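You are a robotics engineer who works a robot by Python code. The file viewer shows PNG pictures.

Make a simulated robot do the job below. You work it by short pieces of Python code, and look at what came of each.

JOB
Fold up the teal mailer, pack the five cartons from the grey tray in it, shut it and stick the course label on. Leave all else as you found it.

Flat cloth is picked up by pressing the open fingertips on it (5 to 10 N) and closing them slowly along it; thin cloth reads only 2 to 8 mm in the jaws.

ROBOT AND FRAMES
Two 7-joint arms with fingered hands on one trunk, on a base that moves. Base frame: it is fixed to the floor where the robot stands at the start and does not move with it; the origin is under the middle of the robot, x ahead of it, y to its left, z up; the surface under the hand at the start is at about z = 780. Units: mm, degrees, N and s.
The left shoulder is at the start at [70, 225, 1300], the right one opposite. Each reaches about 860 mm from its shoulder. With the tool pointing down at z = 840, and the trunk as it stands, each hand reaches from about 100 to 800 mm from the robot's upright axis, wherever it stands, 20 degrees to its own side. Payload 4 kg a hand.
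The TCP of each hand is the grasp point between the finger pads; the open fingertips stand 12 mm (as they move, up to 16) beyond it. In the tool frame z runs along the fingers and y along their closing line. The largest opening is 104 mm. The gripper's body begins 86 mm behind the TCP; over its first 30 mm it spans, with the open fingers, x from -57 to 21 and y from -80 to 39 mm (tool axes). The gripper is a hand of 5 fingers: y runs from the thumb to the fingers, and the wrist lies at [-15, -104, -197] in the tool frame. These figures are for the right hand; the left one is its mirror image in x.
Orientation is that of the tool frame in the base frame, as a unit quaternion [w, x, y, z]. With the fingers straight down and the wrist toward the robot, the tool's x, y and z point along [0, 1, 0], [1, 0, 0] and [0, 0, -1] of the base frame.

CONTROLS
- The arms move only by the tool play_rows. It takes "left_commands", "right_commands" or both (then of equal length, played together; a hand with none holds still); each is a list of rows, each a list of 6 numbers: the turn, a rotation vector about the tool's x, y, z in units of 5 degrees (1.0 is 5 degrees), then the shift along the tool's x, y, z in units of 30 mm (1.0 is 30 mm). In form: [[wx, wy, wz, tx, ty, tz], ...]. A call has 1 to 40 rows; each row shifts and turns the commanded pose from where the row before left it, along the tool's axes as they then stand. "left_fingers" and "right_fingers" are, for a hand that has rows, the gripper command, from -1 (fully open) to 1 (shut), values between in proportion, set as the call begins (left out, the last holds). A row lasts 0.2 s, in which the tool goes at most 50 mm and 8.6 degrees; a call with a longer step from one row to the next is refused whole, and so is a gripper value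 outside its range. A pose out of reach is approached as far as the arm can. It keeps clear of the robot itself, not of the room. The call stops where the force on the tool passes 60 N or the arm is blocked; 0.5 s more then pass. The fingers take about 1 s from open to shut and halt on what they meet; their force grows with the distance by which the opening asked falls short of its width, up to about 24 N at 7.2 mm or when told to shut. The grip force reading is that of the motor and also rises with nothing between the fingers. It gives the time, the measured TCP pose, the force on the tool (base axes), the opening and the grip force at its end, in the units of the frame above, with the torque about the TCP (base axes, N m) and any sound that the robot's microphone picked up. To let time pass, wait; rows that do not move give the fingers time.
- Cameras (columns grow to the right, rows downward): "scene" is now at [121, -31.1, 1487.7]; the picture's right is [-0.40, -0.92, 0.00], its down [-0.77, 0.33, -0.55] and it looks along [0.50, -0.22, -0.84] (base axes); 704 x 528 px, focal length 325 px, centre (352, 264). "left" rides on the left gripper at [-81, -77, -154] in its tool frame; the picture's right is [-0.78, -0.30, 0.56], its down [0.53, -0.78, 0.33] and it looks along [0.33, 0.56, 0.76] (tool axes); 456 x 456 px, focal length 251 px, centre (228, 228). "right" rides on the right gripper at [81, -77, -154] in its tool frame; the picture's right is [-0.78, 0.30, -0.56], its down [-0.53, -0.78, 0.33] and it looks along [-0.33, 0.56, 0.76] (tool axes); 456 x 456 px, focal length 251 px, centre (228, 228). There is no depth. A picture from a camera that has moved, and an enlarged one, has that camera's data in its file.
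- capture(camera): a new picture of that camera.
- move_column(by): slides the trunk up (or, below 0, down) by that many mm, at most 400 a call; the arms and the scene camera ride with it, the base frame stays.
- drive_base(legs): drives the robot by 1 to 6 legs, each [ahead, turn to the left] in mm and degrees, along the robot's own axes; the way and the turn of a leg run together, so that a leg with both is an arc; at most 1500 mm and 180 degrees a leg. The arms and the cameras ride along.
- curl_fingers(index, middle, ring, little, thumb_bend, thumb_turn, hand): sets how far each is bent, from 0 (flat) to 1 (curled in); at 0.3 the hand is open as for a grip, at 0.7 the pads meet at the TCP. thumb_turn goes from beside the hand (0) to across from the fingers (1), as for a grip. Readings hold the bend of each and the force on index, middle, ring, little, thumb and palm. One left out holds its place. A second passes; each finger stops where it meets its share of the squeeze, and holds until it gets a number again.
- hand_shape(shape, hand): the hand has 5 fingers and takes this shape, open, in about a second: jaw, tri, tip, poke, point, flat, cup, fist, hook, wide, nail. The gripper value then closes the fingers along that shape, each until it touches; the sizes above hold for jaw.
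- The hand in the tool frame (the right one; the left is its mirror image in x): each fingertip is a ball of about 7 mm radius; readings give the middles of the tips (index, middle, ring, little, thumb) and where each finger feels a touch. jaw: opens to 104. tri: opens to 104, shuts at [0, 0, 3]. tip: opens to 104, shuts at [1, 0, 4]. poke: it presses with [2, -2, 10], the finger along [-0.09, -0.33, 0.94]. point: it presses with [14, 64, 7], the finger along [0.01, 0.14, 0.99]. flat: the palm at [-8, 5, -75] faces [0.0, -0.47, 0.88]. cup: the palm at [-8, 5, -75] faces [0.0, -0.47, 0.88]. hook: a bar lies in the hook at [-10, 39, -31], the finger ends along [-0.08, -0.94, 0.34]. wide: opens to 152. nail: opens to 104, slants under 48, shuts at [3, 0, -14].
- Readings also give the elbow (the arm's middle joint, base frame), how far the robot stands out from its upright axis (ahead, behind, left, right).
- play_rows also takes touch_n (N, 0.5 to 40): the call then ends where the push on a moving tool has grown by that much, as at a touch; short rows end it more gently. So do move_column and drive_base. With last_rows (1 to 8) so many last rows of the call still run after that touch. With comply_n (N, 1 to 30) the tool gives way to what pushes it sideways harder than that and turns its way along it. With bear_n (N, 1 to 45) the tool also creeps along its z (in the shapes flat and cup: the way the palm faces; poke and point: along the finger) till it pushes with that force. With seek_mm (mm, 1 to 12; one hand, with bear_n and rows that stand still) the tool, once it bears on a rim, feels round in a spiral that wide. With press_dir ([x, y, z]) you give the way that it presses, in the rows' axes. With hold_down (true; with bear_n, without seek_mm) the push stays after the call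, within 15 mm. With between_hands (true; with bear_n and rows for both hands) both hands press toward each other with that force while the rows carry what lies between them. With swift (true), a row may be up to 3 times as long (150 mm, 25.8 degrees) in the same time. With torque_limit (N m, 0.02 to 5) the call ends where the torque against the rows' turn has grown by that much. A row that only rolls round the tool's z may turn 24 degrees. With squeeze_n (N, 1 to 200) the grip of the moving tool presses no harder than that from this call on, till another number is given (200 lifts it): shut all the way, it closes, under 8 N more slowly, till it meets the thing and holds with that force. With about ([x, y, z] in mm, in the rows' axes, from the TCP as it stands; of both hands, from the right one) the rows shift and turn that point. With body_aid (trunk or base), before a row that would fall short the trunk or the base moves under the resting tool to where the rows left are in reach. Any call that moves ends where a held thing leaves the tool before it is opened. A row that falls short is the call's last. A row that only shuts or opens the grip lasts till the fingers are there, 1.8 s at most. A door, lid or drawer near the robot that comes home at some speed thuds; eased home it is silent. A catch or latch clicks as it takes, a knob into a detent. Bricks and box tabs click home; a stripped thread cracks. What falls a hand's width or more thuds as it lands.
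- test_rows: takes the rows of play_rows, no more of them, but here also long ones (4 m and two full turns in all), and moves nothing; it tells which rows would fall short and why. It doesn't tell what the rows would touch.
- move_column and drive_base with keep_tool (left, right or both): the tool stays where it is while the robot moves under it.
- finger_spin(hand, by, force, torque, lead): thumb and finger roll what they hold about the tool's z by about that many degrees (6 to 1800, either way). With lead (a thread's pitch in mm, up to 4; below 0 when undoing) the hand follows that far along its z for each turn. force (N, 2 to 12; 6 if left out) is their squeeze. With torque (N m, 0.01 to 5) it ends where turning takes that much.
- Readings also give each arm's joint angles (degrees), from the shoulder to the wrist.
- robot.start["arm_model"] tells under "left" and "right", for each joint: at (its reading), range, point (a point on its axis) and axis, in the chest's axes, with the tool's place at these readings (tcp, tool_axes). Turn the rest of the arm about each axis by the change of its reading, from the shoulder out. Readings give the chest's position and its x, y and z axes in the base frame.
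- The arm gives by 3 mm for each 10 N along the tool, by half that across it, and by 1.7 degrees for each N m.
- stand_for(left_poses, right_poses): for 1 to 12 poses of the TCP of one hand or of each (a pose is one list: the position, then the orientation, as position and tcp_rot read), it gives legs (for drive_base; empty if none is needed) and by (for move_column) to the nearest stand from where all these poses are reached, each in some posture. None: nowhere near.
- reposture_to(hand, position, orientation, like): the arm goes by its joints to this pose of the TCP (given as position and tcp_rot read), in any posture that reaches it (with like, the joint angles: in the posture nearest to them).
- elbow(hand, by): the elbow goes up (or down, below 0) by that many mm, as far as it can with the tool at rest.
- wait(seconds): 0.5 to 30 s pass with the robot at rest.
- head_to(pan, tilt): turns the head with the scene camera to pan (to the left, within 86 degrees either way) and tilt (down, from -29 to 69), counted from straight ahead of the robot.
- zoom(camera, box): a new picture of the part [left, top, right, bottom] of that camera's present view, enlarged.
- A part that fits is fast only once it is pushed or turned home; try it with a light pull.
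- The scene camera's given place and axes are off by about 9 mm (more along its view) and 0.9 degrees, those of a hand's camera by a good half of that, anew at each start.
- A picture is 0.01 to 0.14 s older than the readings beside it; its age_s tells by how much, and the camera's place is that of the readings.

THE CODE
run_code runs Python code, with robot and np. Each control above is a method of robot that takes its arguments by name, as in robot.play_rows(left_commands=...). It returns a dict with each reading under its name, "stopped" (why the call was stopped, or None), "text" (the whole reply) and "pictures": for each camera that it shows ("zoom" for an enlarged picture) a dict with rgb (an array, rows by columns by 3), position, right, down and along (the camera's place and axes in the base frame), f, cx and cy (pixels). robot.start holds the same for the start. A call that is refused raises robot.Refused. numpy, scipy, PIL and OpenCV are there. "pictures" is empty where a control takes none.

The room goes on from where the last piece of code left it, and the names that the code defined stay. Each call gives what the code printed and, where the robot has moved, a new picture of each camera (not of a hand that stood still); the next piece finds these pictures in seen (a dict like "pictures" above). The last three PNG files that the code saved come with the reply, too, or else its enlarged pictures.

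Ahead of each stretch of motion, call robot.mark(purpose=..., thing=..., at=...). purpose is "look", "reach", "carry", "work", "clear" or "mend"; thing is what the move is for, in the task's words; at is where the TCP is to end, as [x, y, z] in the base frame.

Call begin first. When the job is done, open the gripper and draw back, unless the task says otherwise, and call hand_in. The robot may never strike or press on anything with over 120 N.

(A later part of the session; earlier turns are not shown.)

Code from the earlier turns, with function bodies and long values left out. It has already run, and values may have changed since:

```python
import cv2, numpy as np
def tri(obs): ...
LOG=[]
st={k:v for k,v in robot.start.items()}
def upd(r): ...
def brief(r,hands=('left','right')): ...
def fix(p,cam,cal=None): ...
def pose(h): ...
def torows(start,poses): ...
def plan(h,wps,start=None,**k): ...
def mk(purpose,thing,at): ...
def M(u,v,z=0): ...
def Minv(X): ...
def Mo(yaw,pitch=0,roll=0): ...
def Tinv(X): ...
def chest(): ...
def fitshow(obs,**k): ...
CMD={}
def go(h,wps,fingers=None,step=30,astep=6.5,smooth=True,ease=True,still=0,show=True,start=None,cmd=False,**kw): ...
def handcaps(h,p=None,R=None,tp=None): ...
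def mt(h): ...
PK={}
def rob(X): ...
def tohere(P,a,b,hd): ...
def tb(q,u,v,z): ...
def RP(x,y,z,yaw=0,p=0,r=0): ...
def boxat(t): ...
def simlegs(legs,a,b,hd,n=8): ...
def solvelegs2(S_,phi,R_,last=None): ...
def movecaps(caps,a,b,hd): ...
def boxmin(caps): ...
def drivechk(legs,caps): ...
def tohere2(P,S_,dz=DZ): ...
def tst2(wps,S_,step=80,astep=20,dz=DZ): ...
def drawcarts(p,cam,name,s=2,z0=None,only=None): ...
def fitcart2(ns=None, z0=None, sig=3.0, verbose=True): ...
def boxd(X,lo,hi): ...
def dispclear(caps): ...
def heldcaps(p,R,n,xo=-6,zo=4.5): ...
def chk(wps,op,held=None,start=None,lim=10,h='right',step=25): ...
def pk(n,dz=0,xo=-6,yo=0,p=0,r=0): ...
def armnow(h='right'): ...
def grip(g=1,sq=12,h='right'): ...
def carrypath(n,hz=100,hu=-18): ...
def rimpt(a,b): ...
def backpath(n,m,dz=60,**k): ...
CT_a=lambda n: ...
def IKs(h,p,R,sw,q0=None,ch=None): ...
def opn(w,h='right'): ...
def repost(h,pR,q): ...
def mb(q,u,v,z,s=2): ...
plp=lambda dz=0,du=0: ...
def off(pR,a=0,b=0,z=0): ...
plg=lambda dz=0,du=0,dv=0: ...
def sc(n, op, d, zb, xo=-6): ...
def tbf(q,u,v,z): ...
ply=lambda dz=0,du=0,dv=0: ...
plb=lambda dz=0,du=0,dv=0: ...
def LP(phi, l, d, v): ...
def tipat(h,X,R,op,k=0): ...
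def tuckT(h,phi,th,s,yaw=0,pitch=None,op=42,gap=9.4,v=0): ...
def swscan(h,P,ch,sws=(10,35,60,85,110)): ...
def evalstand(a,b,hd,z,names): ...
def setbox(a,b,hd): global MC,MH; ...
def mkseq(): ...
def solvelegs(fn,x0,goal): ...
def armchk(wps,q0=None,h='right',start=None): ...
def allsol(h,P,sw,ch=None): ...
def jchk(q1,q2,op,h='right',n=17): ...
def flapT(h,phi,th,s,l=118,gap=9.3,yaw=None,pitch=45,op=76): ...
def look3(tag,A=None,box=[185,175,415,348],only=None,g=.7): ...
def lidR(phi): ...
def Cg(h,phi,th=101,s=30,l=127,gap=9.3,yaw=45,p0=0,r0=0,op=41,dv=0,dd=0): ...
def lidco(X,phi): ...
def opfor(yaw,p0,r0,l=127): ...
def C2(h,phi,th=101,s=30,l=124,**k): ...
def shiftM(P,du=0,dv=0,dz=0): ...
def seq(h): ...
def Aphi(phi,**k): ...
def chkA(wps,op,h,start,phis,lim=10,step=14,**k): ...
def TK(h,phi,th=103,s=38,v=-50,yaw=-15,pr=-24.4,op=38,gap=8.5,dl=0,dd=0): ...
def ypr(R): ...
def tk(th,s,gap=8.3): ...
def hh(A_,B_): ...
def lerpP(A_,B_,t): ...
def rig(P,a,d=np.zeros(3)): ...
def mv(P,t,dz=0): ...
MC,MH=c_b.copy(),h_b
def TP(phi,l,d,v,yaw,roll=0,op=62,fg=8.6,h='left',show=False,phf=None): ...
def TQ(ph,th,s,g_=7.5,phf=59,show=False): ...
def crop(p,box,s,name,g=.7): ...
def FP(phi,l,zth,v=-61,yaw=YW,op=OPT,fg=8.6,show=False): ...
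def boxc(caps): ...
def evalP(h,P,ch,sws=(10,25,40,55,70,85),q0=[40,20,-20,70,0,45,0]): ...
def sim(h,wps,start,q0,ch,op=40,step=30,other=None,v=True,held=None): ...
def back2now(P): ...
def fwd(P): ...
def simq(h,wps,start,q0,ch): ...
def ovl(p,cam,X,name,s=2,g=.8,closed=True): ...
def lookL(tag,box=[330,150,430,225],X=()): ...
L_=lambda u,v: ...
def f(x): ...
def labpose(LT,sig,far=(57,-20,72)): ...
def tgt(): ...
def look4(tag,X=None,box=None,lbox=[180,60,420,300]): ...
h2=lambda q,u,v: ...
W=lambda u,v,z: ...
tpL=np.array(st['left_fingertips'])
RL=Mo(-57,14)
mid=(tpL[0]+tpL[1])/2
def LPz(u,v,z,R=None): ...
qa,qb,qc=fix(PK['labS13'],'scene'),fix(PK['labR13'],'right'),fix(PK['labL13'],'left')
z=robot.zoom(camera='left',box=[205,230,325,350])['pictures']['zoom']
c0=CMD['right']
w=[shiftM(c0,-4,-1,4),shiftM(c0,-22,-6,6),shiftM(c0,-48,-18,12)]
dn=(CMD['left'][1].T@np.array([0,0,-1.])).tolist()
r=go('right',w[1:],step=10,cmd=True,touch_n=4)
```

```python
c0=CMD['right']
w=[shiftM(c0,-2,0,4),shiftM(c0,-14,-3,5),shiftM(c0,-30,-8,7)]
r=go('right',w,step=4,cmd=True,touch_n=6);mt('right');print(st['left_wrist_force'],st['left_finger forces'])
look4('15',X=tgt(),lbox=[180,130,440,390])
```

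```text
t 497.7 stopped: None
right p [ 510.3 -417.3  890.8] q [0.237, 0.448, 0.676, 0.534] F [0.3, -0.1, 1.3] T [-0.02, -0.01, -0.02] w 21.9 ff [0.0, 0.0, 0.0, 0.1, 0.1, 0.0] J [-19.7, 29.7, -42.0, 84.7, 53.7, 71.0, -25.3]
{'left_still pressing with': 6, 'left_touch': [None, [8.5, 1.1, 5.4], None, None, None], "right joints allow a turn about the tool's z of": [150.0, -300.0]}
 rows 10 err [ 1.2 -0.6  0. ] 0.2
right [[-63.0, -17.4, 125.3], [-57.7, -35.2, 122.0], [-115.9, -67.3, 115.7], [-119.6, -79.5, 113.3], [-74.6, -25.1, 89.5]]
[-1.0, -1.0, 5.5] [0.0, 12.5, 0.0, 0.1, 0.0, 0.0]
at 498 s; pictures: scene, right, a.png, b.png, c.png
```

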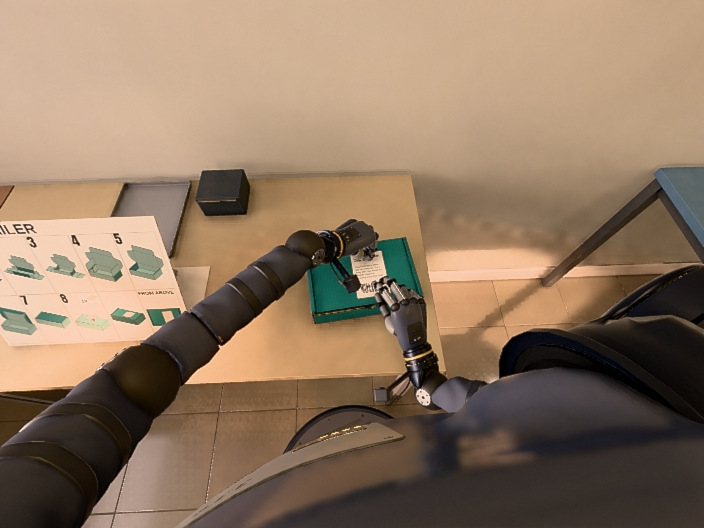

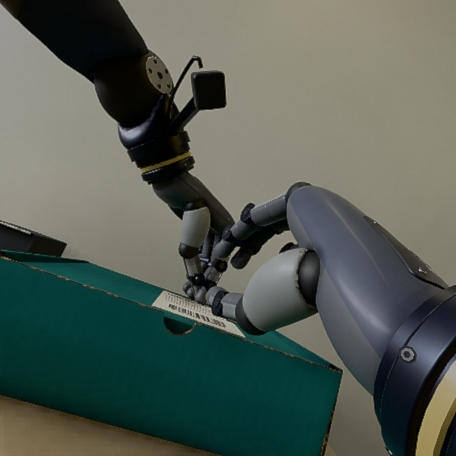

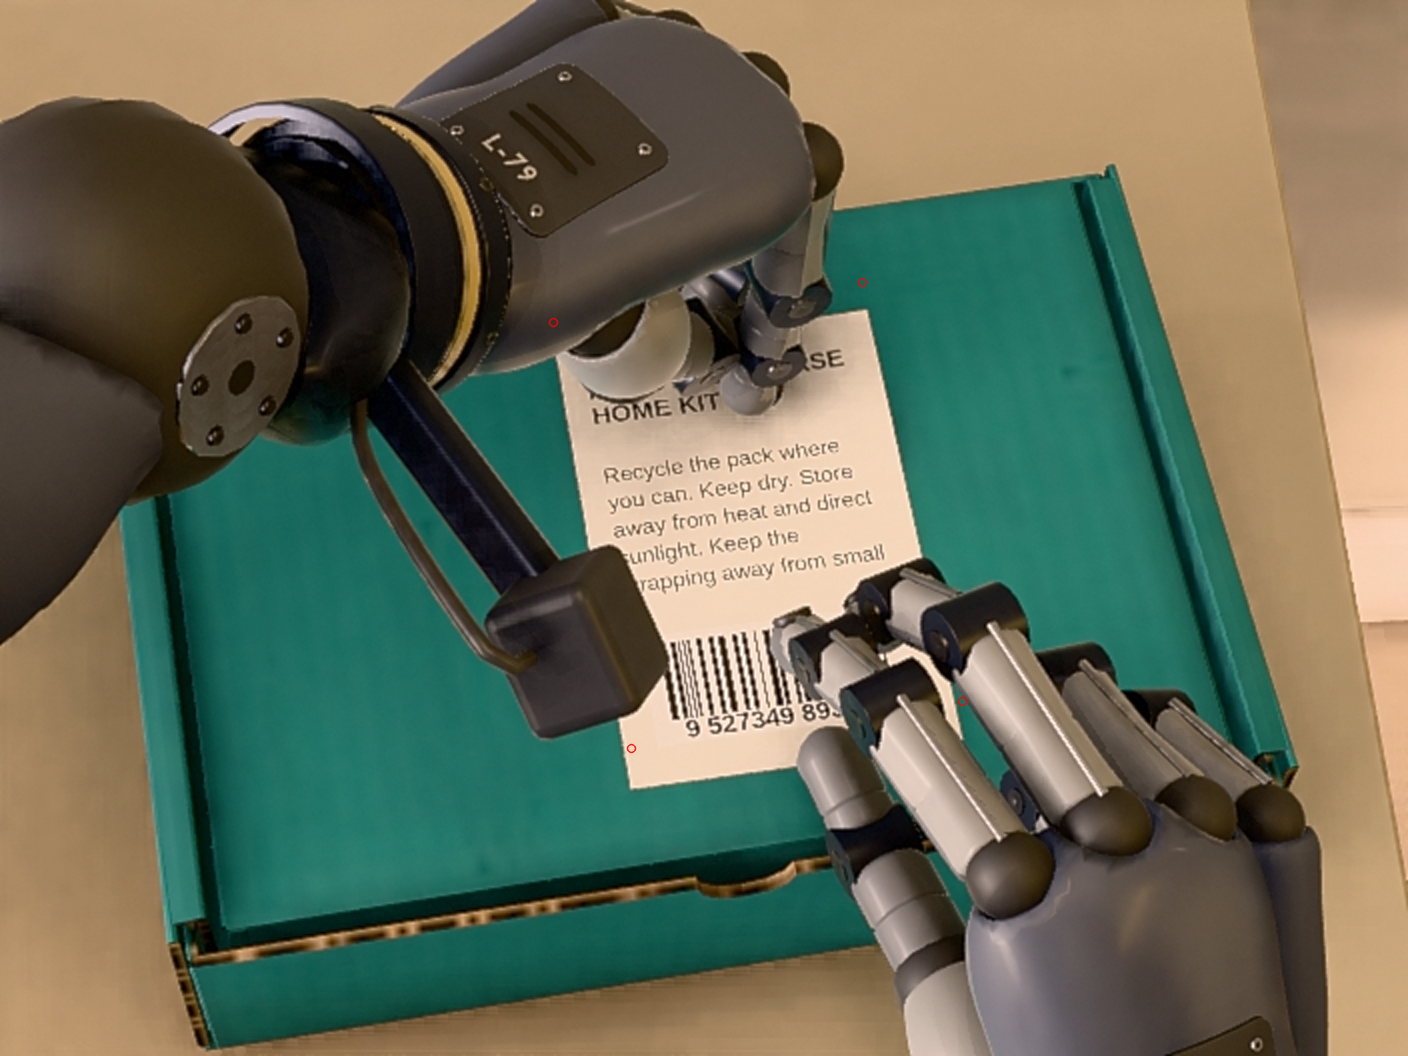

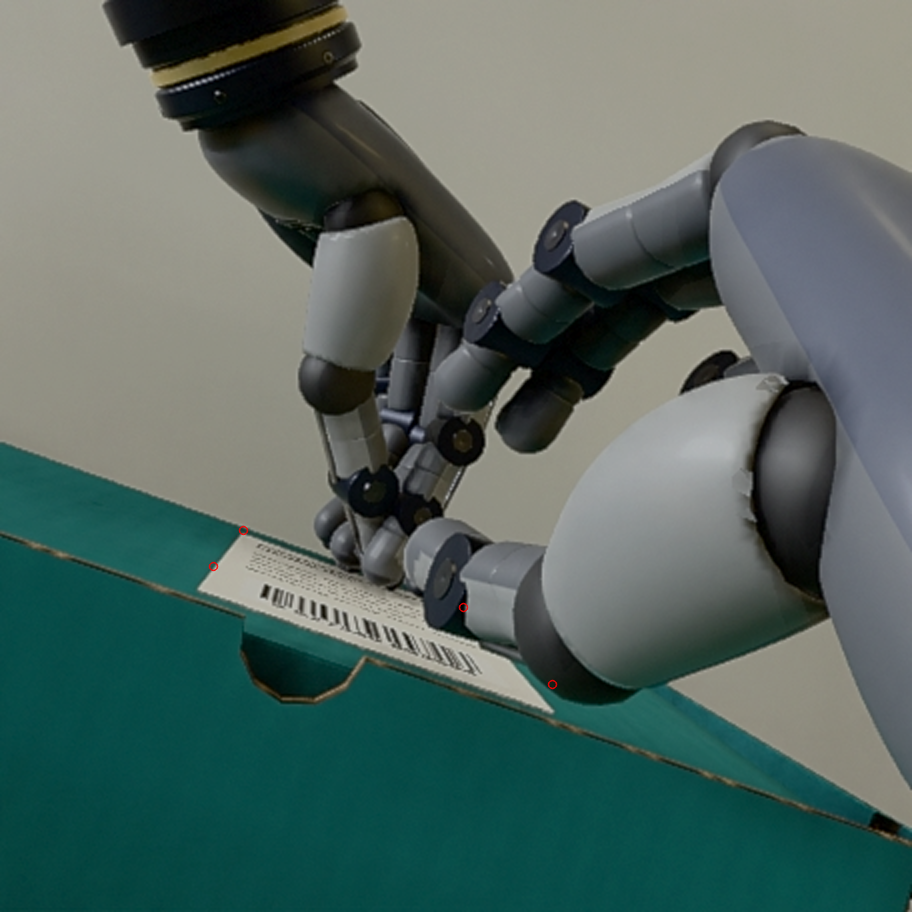

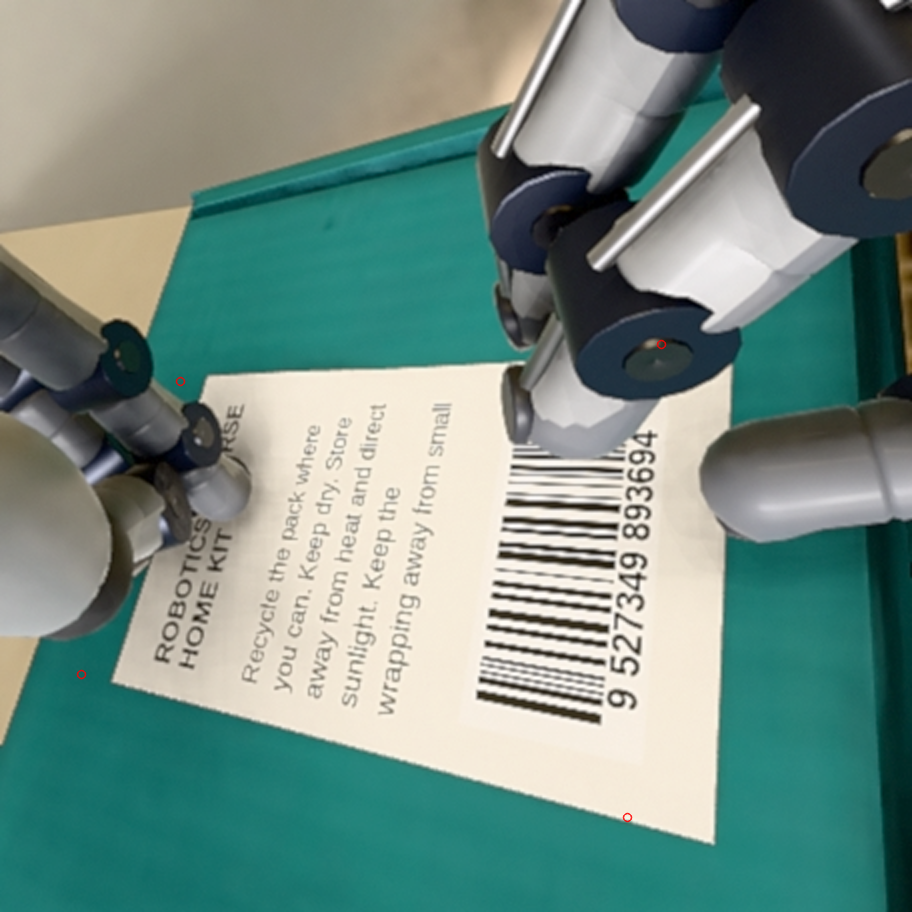

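```python
c0=CMD['right']
endR=(M(-120,-175,165),Mo(12,55))
w=[shiftM(c0,-22,-25,22),endR]
sim('right',w,c0,st['right_joint angles'],chest(),op=60,step=15,other=handcaps('left'))
rt=robot.test_rows(right_commands=plan('right',w,start=c0,ease=False,step=60,astep=15))['text'].split('\n')[0];print(rt)
if 'every row' in rt:
    mk('clear','course label',endR[0])
    r=go('right',w,fingers=-0.6,step=26,cmd=True)
look4('16',X=tgt(),lbox=[180,130,440,390])
```

```text
right {'armbox': (154, 'fore', 0), 'handbox': (-1, 'thumb', 0), 'armcard': (503, 'fore', 0), 'handcard': (419, 'f0d', 0), 'mg': 17, 'err': 0, 'oth': (59, 'f0p', 'cam', 0), 'tab': 999} 
   sw [53, 71, 99, 122, 137, 147] J [-49.  59. -27. 112.  73.  68. -36.] elbow [-151. -279.  436.]
every row is in reach
t 500.0 stopped: None
right p [ 499.7 -572.3  947.9] q [0.247, 0.472, 0.751, 0.39] F [0.4, -0.8, -0.5] T [0.02, -0.01, 0.01] w 84.6 ff [0.0, 0.1, 0.0, 0.0, 0.0, 0.1] J [-49.6, 58.5, -26.6, 112.6, 73.5, 67.5, -36.9]
{'left_still pressing with': 6, 'left_touch': [None, [8.3, 1.1, 6.2], None, None, None], "right joints allow a turn about the tool's z of": [140.0, -150.0]}
 rows 9 err [1.8 0.7 0.1] 0.4
at 500 s; pictures: scene, right, a.png, b.png, c.png
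```

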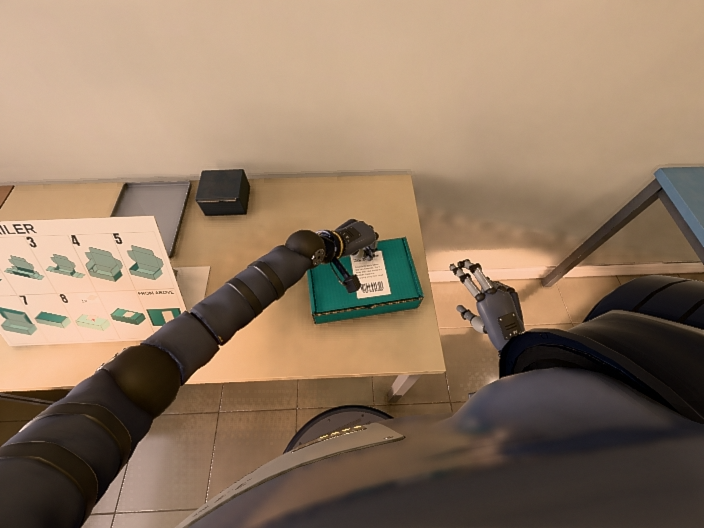

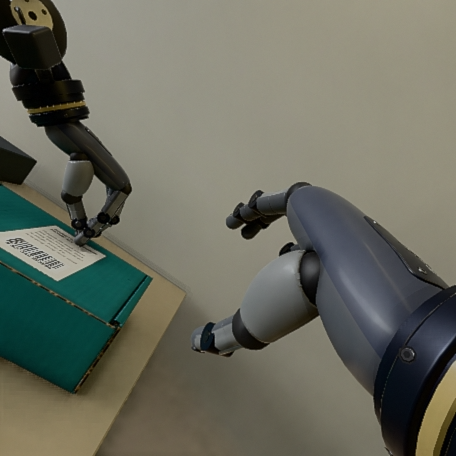

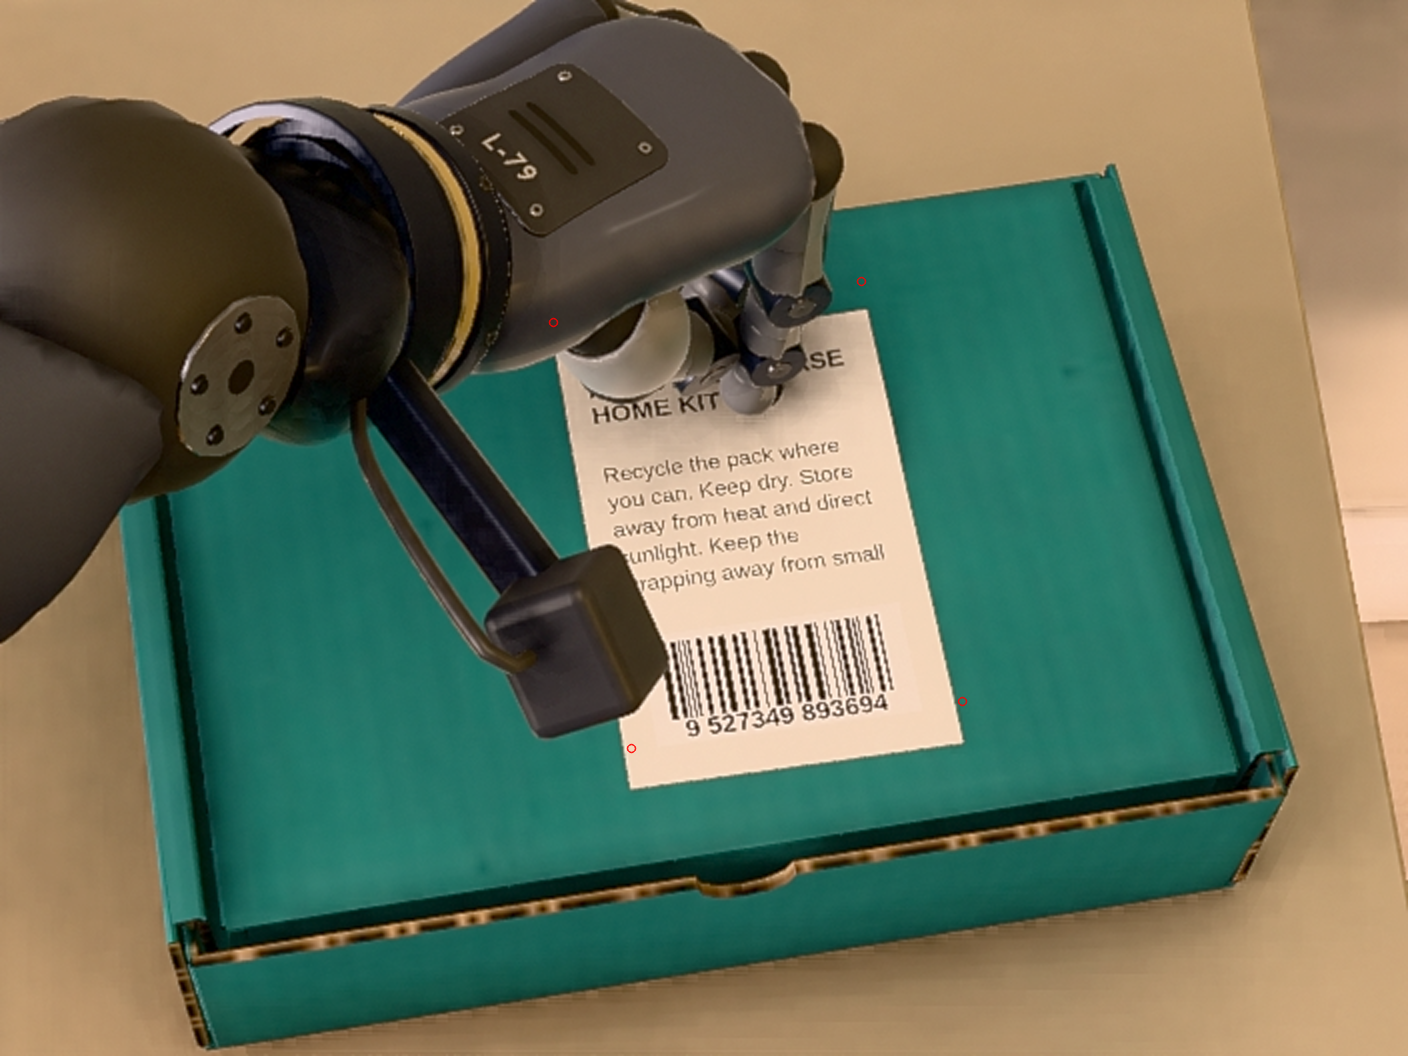

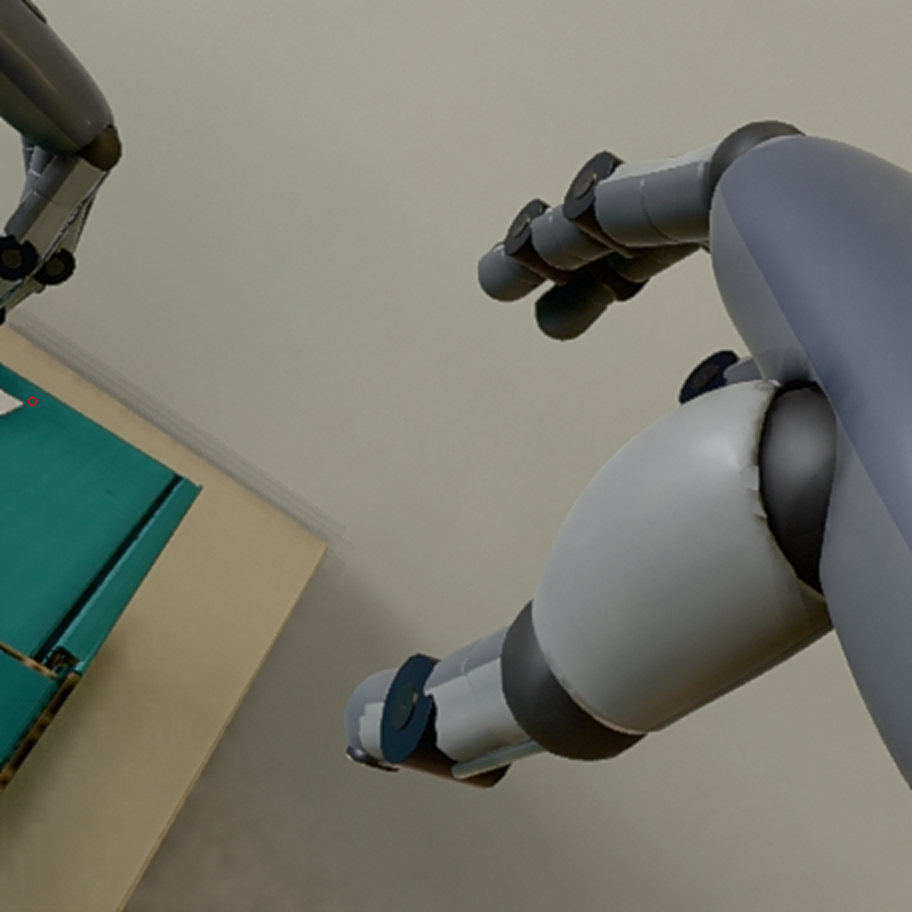

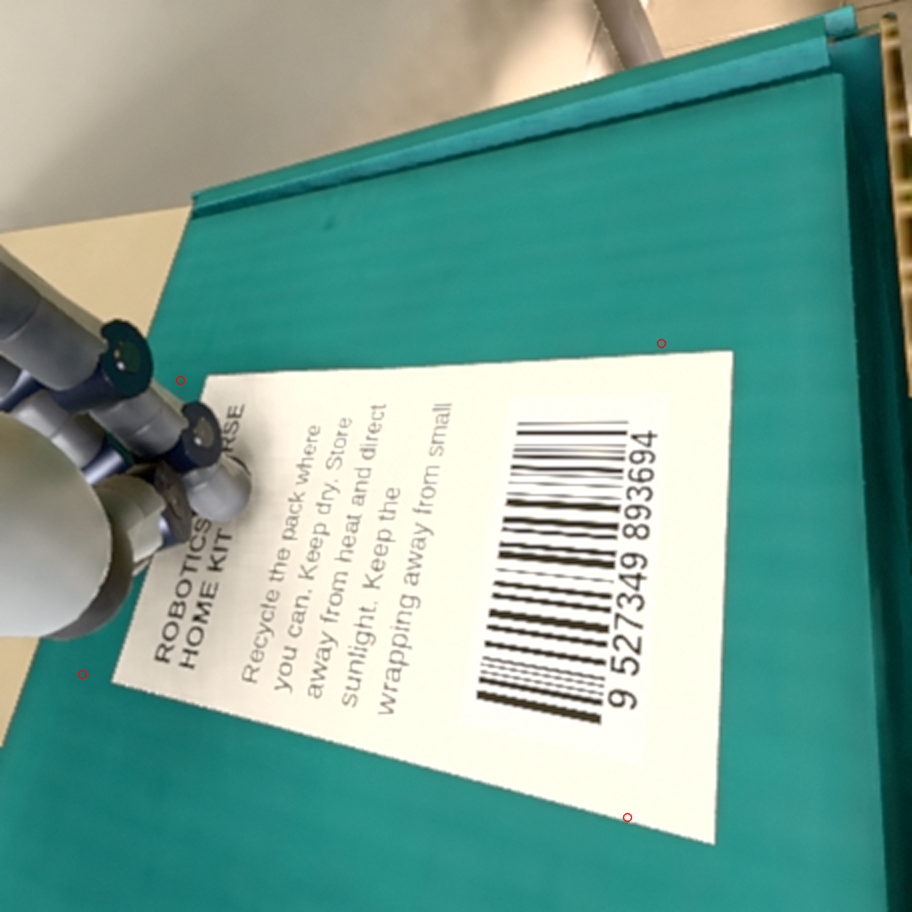

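```python
obs=[(PK['labS16'],'scene',{'baseFL':(212,1047),'baseFR':(1232,884),'Router_far':(1111,166),'Louter_near':(169,942),'Router_near':(1296,768),'lidL':(222,928),'lidR':(1237,774),'lid0R':(1074,178)},2)]
fitshow(obs,free=[])
qa,qc=fix(PK['labS16'],'scene'),fix(PK['labL16'],'left')
for n,a,c in(('FR',(867,309),(206,376)),('NR',(963,742),(733,351)),('NL',(630,789),(714,844))):
    X,res=tri([h2(qa,*a),h2(qc,*c)]);print(n,Minv(X).round(1),mb(qa,*a,70),mb(qc,*c,70))
print('FL',mb(qc,112,682,70))
print('box top corners',[mb(qa,u,v,70) for u,v in((1111,166),(169,942),(1296,768))],'lid front',mb(qa,222,928,68),mb(qa,1237,774,68))
mt('left');print(st['left_fingertips'])
```

```text
c [ 569.2 -377.3] h 14.41 z/tilt [782.8  -0.   -0. ] {}
{'baseFL': (2.2, -0.6), 'Louter_near': (5.1, 0.3), 'Router_near': (-1.6, 1.5), 'lidL': (2.0, -2.3), 'lidR': (-0.2, -2.5)}
moved [-3.  -3.1  0. ] 0.46
FR [ 51.1 -56.   72. ] [52.8, -56.1] [52.6, -57.6]
NR [-64.2 -53.1  70.8] [-63.5, -53.5] [-64.3, -53.3]
NL [-64.4  22.3  74.1] [-62.7, 22.5] [-63.4, 21.2]
FL [51.7, 19.7]
box top corners [[84.1, -124.9], [-82.0, 127.8], [-81.8, -125.8]] lid front [-79.9, 116.2] [-80.3, -113.0]
left [[31.7, -21.3, 77.8], [50.8, -12.3, 78.1], [65.6, -6.4, 82.4], [92.1, -21.9, 100.6], [41.6, -21.1, 83.0]]
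[[-8.9, -1.9, 2.5], [12.0, 0.9, 3.1], [27.7, 4.9, -0.2], [41.7, 35.9, -11.0], [-0.5, 4.4, -1.1]]
at 500 s; pictures: none, as the robot has not moved
```

```python
p0=pose('left');f0=Minv(p0[0]+p0[1]@np.array(st['left_fingertips'][1]));print(f0)
def LW(u,v,dz=0): return shiftM(p0,u-f0[0],v-f0[1]-(u+5.5)*.024,(u-f0[0])*.026+dz)
dn=(p0[1].T@np.array([0,0,-1.])).tolist()
w=[LW(35,-8),LW(-10,-7.5),LW(-54,-7.5)]
sim('left',w+[LW(-54,11.5),LW(43,11.5),LW(43,-26.5),LW(-54,-26.5),LW(-54,-45.5),LW(43,-45.5)],p0,st['left_joint angles'],chest(),op=1,step=25,other=handcaps('right'))
mk('work','course label',w[-1][0])
r=go('left',w,start=p0,step=12,bear_n=6,press_dir=dn,hold_down=True);mt('left')
look4('17',X=tgt()+[M(84,-125,70),M(-82,127.8,70)],lbox=[120,130,380,390])
```

```text
[ 50.8 -12.3  78.1]
left {'armbox': (124, 'fore', 0), 'handbox': (-8, 'thumb', 2), 'armcard': (198, 'fore', 8), 'handcard': (229, 'wrist', 8), 'mg': 14, 'err': 0, 'oth': (98, 'f0p', 'f0d', 15), 'tab': 999} 
   sw [43, 38, 36, 41, 45, 43, 37, 32, 32, 37] J [ 37.  -9. -71.  57.  45. -31. -16.] elbow [-63. 447. 314.]
t 502.7 stopped: None
left p [ 511.2 -404.   861.2] q [0.112, 0.909, 0.397, 0.054] F [2.6, -0.3, 5.9] T [0.03, -0.05, 0.01] w 0.1 ff [0.0, 11.4, 0.0, 0.1, 0.0, 0.0] J [25.3, 5.3, -71.1, 85.1, 26.9, -37.6, -2.2]
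{'left_still pressing with': 6, 'left_touch': [None, [7.2, 2.2, 6.6], None, None, None], "left joints allow a turn about the tool's z of": [100.0, -30.0]}
 rows 11 err [2.1 0.6 0.3] 0.2
left [[-70.9, -15.2, 75.4], [-51.3, -7.2, 76.2], [-37.0, -0.4, 80.1], [-10.5, -15.9, 98.3], [-60.0, -16.4, 80.9]]
at 503 s; pictures: scene, left, a.png, b.png, c.png
```

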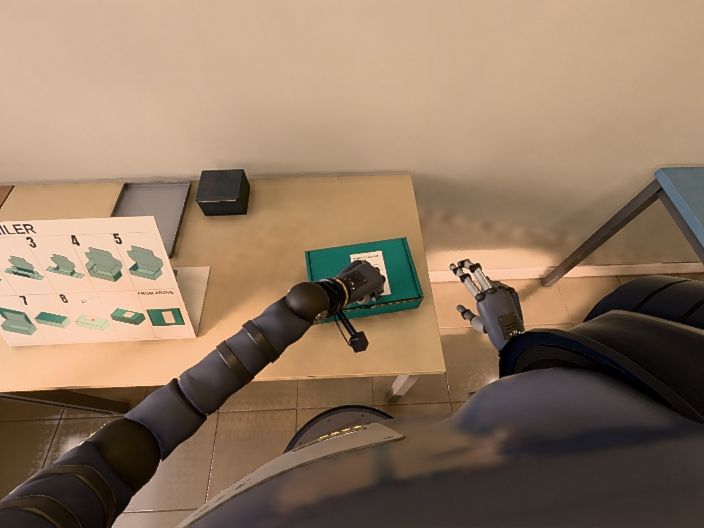

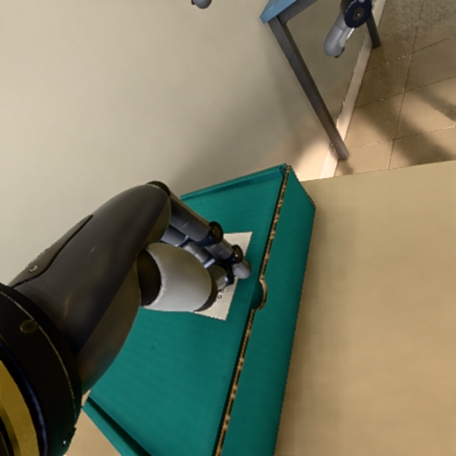

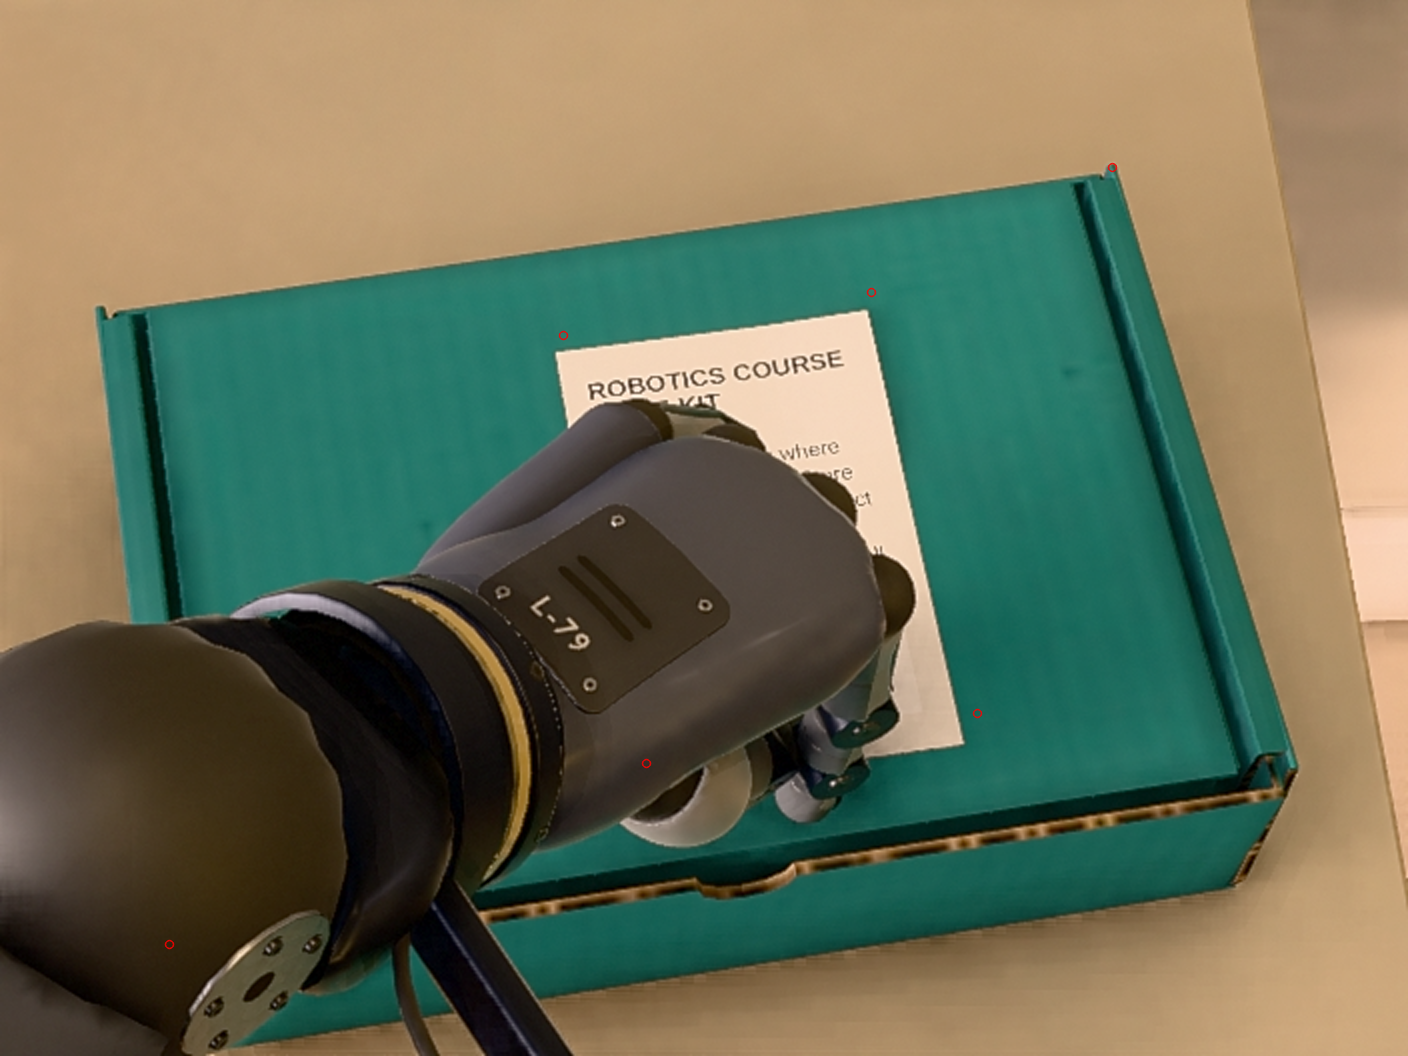

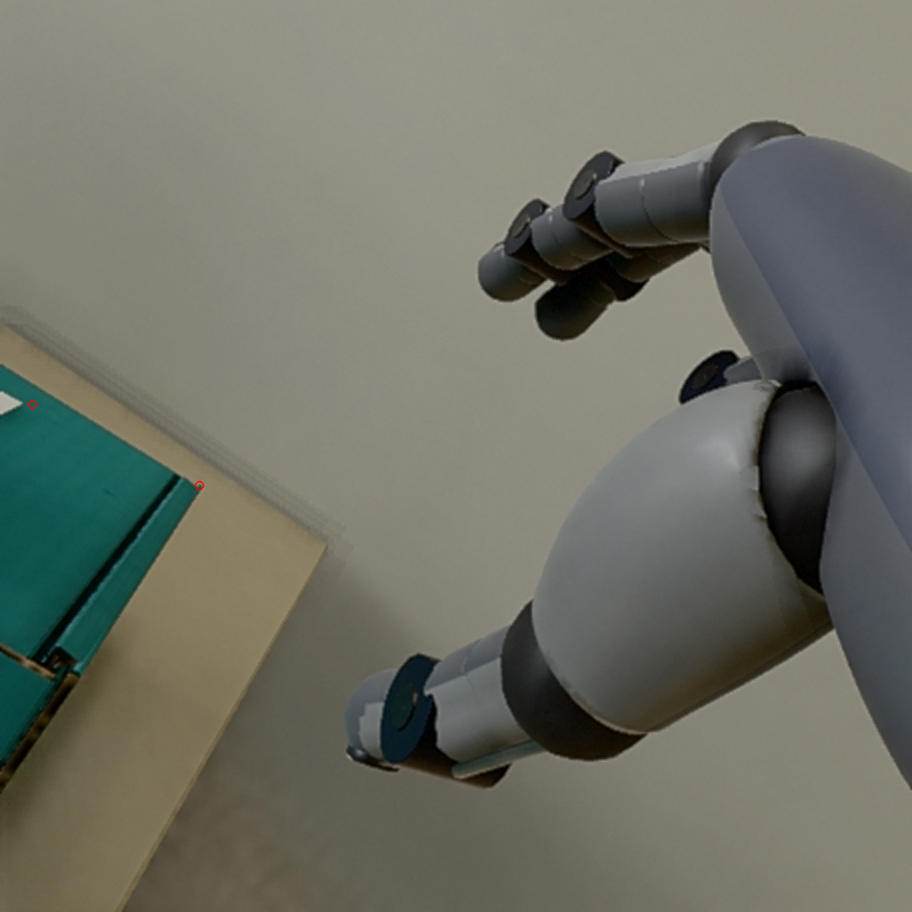

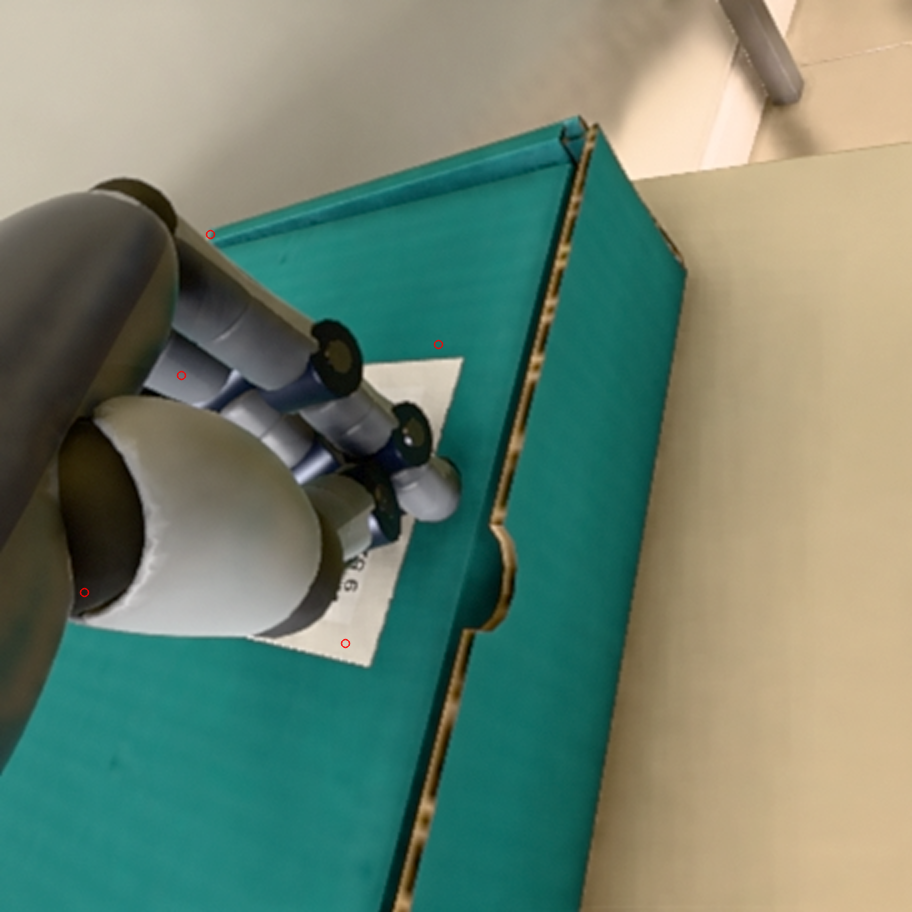

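```python
p0=pose('left');f0=Minv(p0[0]+p0[1]@np.array(st['left_fingertips'][1]));print(f0)
def LW(u,v,dz=0): return shiftM(p0,u-f0[0],v-f0[1]-(u+5.5)*.024,(u-f0[0])*.02+dz)
pts=[(-53,4),(-51,14)]+[(u,14) for u in np.linspace(-51,48,8)[1:]]+[(49,1),(49,-13),(47,-25)]+[(u,-25) for u in np.linspace(47,-52,8)[1:]]+[(-53,-35),(-51,-45)]+[(u,-45) for u in np.linspace(-51,48,8)[1:]]
Ps=[LW(*p) for p in pts];print(len(Ps))
rows=torows(p0,Ps)+[[0.]*6]
mk('work','course label',Ps[-1][0])
r=upd(robot.play_rows(left_commands=rows,bear_n=6.5,press_dir=dn,hold_down=True));LOG.append(r);brief(r,('left',));mt('left');CMD['left']=pose('left')
look4('18',X=tgt()+[M(84,-125,70),M(-82,127.8,70)],lbox=[180,130,440,390])
```

```text
[-51.3  -7.2  76.2]
28
t 508.7 stopped: None
left p [ 613.9 -420.9  863.4] q [0.113, 0.91, 0.397, 0.051] F [-3.5, -0.8, 5.7] T [0.04, -0.01, 0.02] w 0.1 ff [0.0, 0.0, 0.0, 0.1, 0.1, 0.0] J [38.5, -9.0, -72.7, 56.8, 45.9, -29.7, -14.7]
{'left_still pressing with': 6.5, "left joints allow a turn about the tool's z of": [30.0, -10.0]}
left [[28.2, -57.3, 77.5], [43.4, -48.4, 78.7], [58.3, -42.3, 82.1], [84.8, -57.8, 100.2], [37.3, -56.7, 83.5]]
at 509 s; pictures: scene, left, a.png, b.png, c.png
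```

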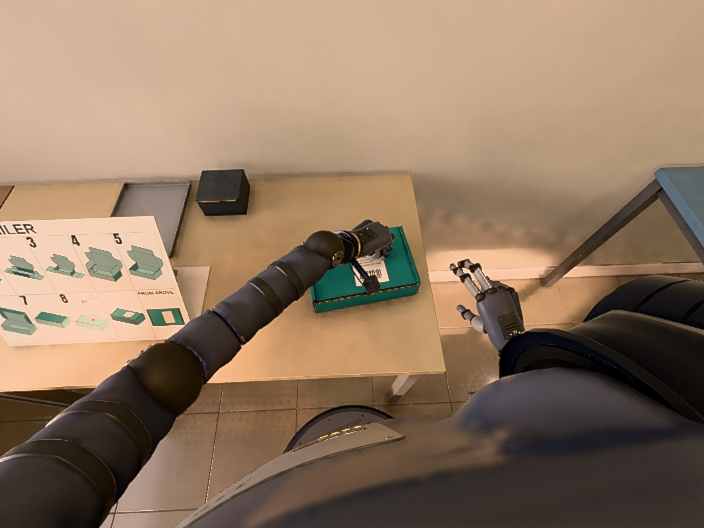

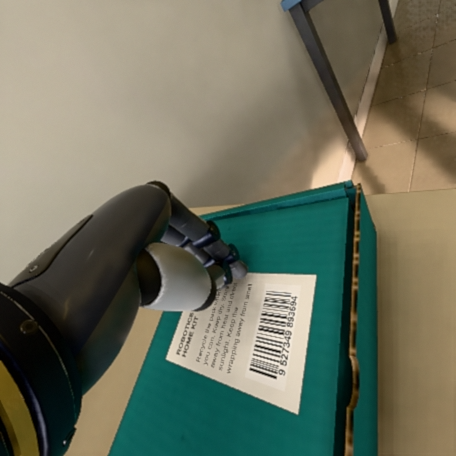

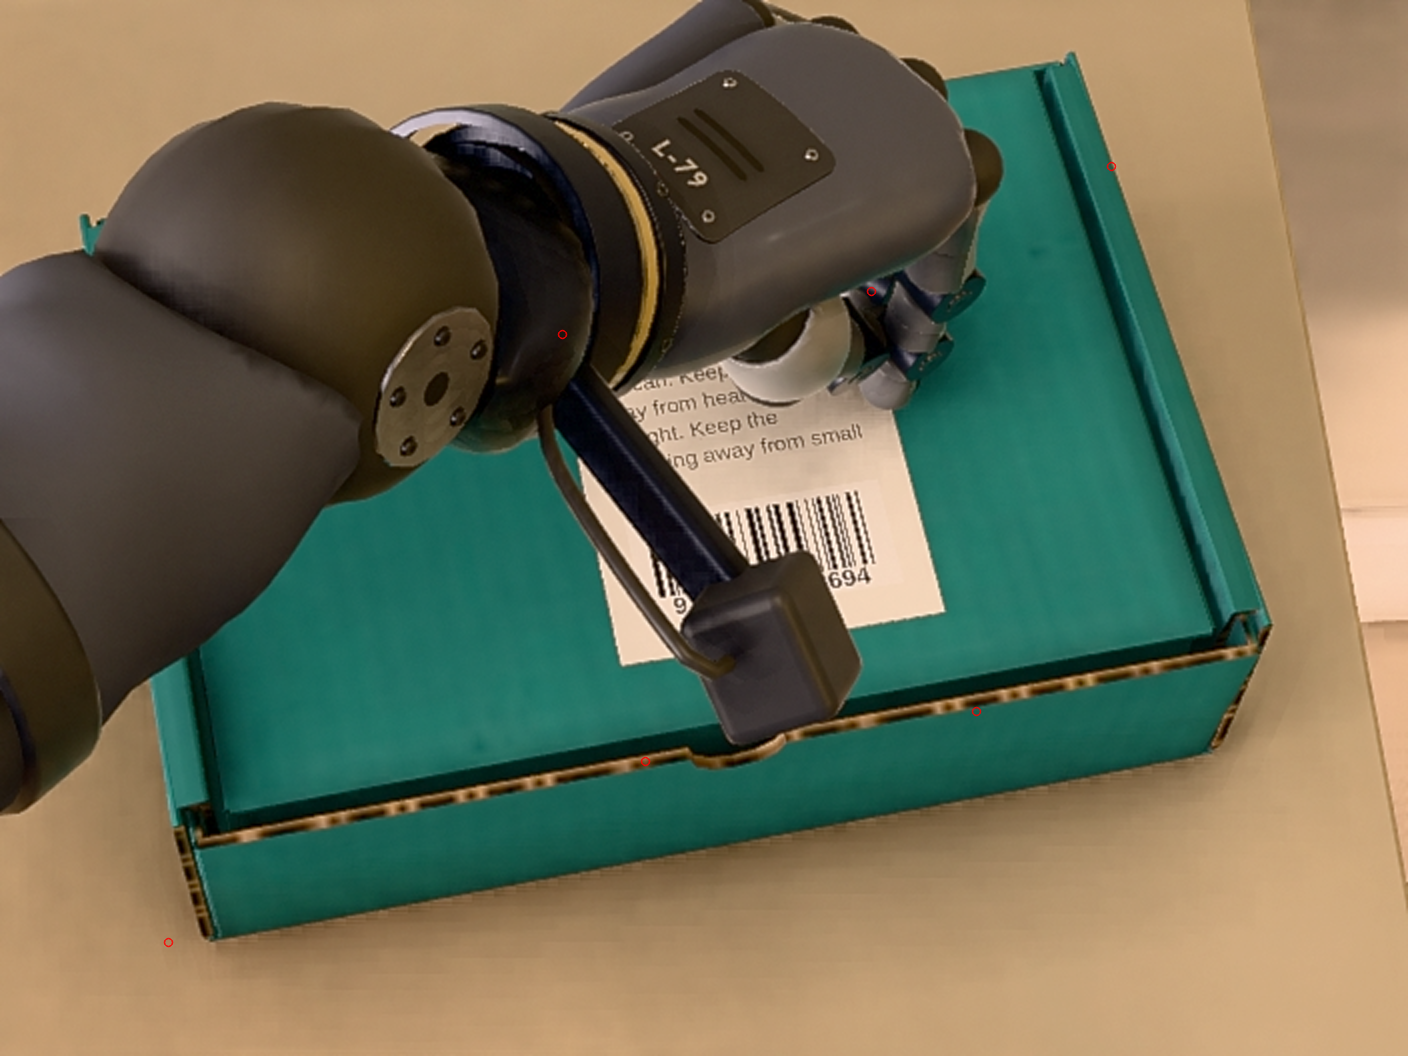

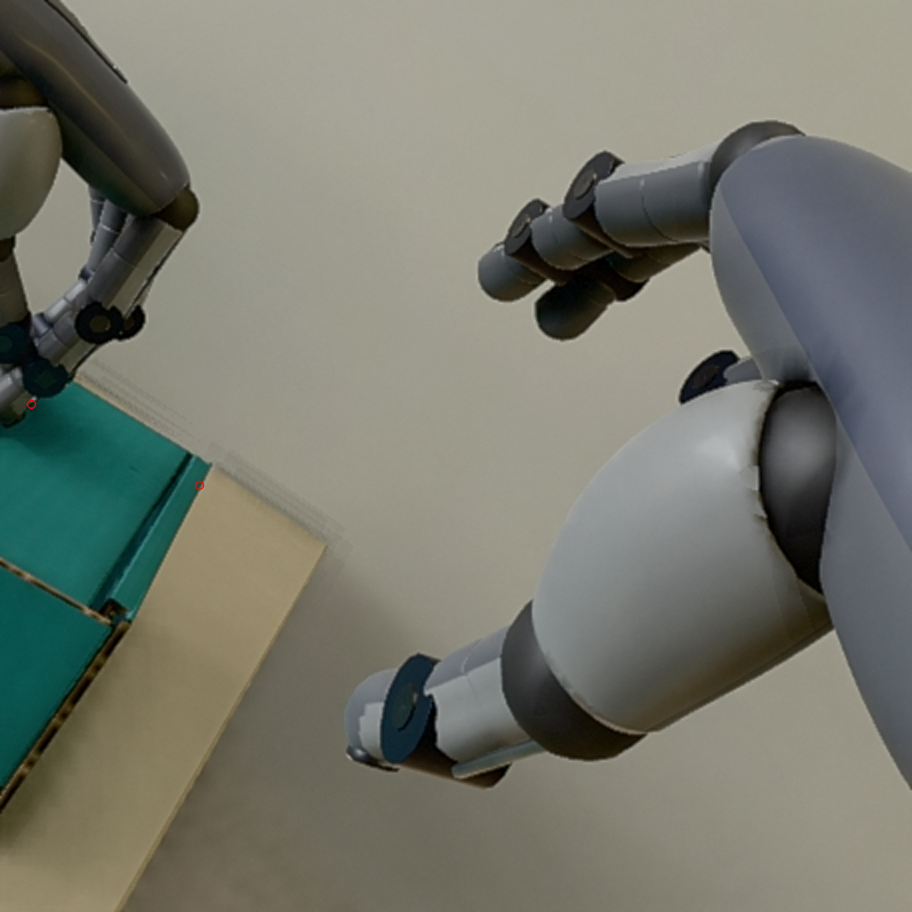

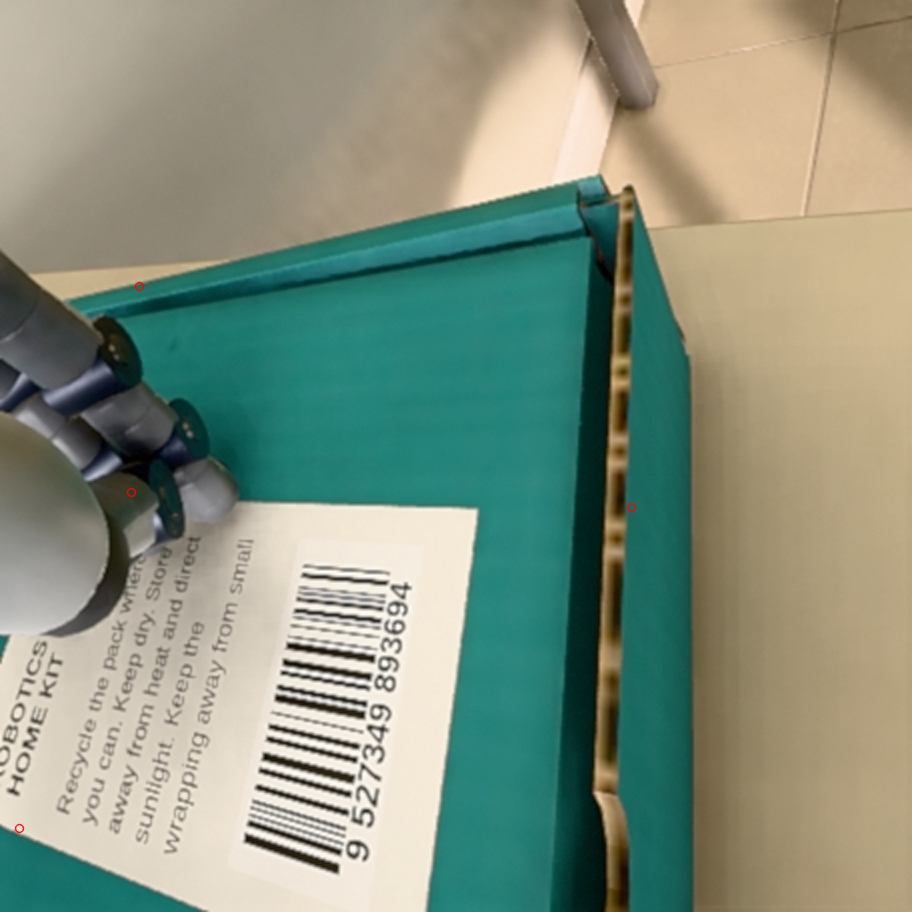

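```python
obs=[(PK['labS18'],'scene',{'baseFL':(213,939),'baseFR':(1211,752),'Router_far':(1072,53),'Louter_far':(84,217),'Louter_near':(173,826),'Router_near':(1271,626),'lidL':(228,811),'lidR':(1211,633),'lid0R':(1036,70)},2)]
fitshow(obs,free=[])
qa=fix(PK['labS18'],'scene');print('NR',mb(qa,945,611,70),'NL',mb(qa,621,665,70));mt('left')
p0=pose('left');tm=np.array(st['left_fingertips'][1]);f0=Minv(p0[0]+p0[1]@tm);print(f0,Tinv(MC))
def LW(u,v,dz=0): return shiftM(p0,u-f0[0],v-f0[1]-(u+5.5)*.024,(u-f0[0])*.02+dz)
allw=[LW(20,-44,10),LW(47,-44,8),LW(47,-44),LW(5,-44),LW(25,-36,10),LW(47,-28,8),LW(47,-28),LW(47,13),LW(-10,13)]
sim('left',allw,p0,st['left_joint angles'],chest(),op=1,step=25)
print(robot.test_rows(left_commands=torows(p0,allw))['text'].split('\n')[0])
```

```text
c [ 599.2 -370.5] h 16.31 z/tilt [782.8  -0.    0. ] {}
{'baseFL': (2.6, -0.5), 'baseFR': (-2.1, 1.0), 'Router_far': (-1.2, 1.6), 'Louter_far': (3.3, -0.3), 'Louter_near': (4.9, 0.7), 'Router_near': (-2.1, 2.0), 'lid0R': (-1.6, 0.1)}
moved [30.   6.8  0. ] 1.9
NR [-63.1, -54.0] NL [-62.1, 22.0]
left [[-4.4, -56.3, 77.5], [11.1, -47.9, 78.7], [26.1, -42.4, 82.1], [52.2, -58.7, 100.2], [4.7, -56.0, 83.5]]
[ 11.1 -47.9  78.7] [246.7 176.7   2.8]
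left {'armbox': (125, 'fore', 2), 'handbox': (-6, 'thumb', 2), 'armcard': (186, 'fore', 7), 'handcard': (216, 'wrist', 7), 'mg': 9, 'err': 0, 'oth': (999,), 'tab': 999} 
   sw [43, 41, 41, 43, 42] J [ 33.   2. -68.  71.  44. -35. -17.] elbow [-97. 501. 294.]
every row is in reach
at 509 s; pictures: scene
```

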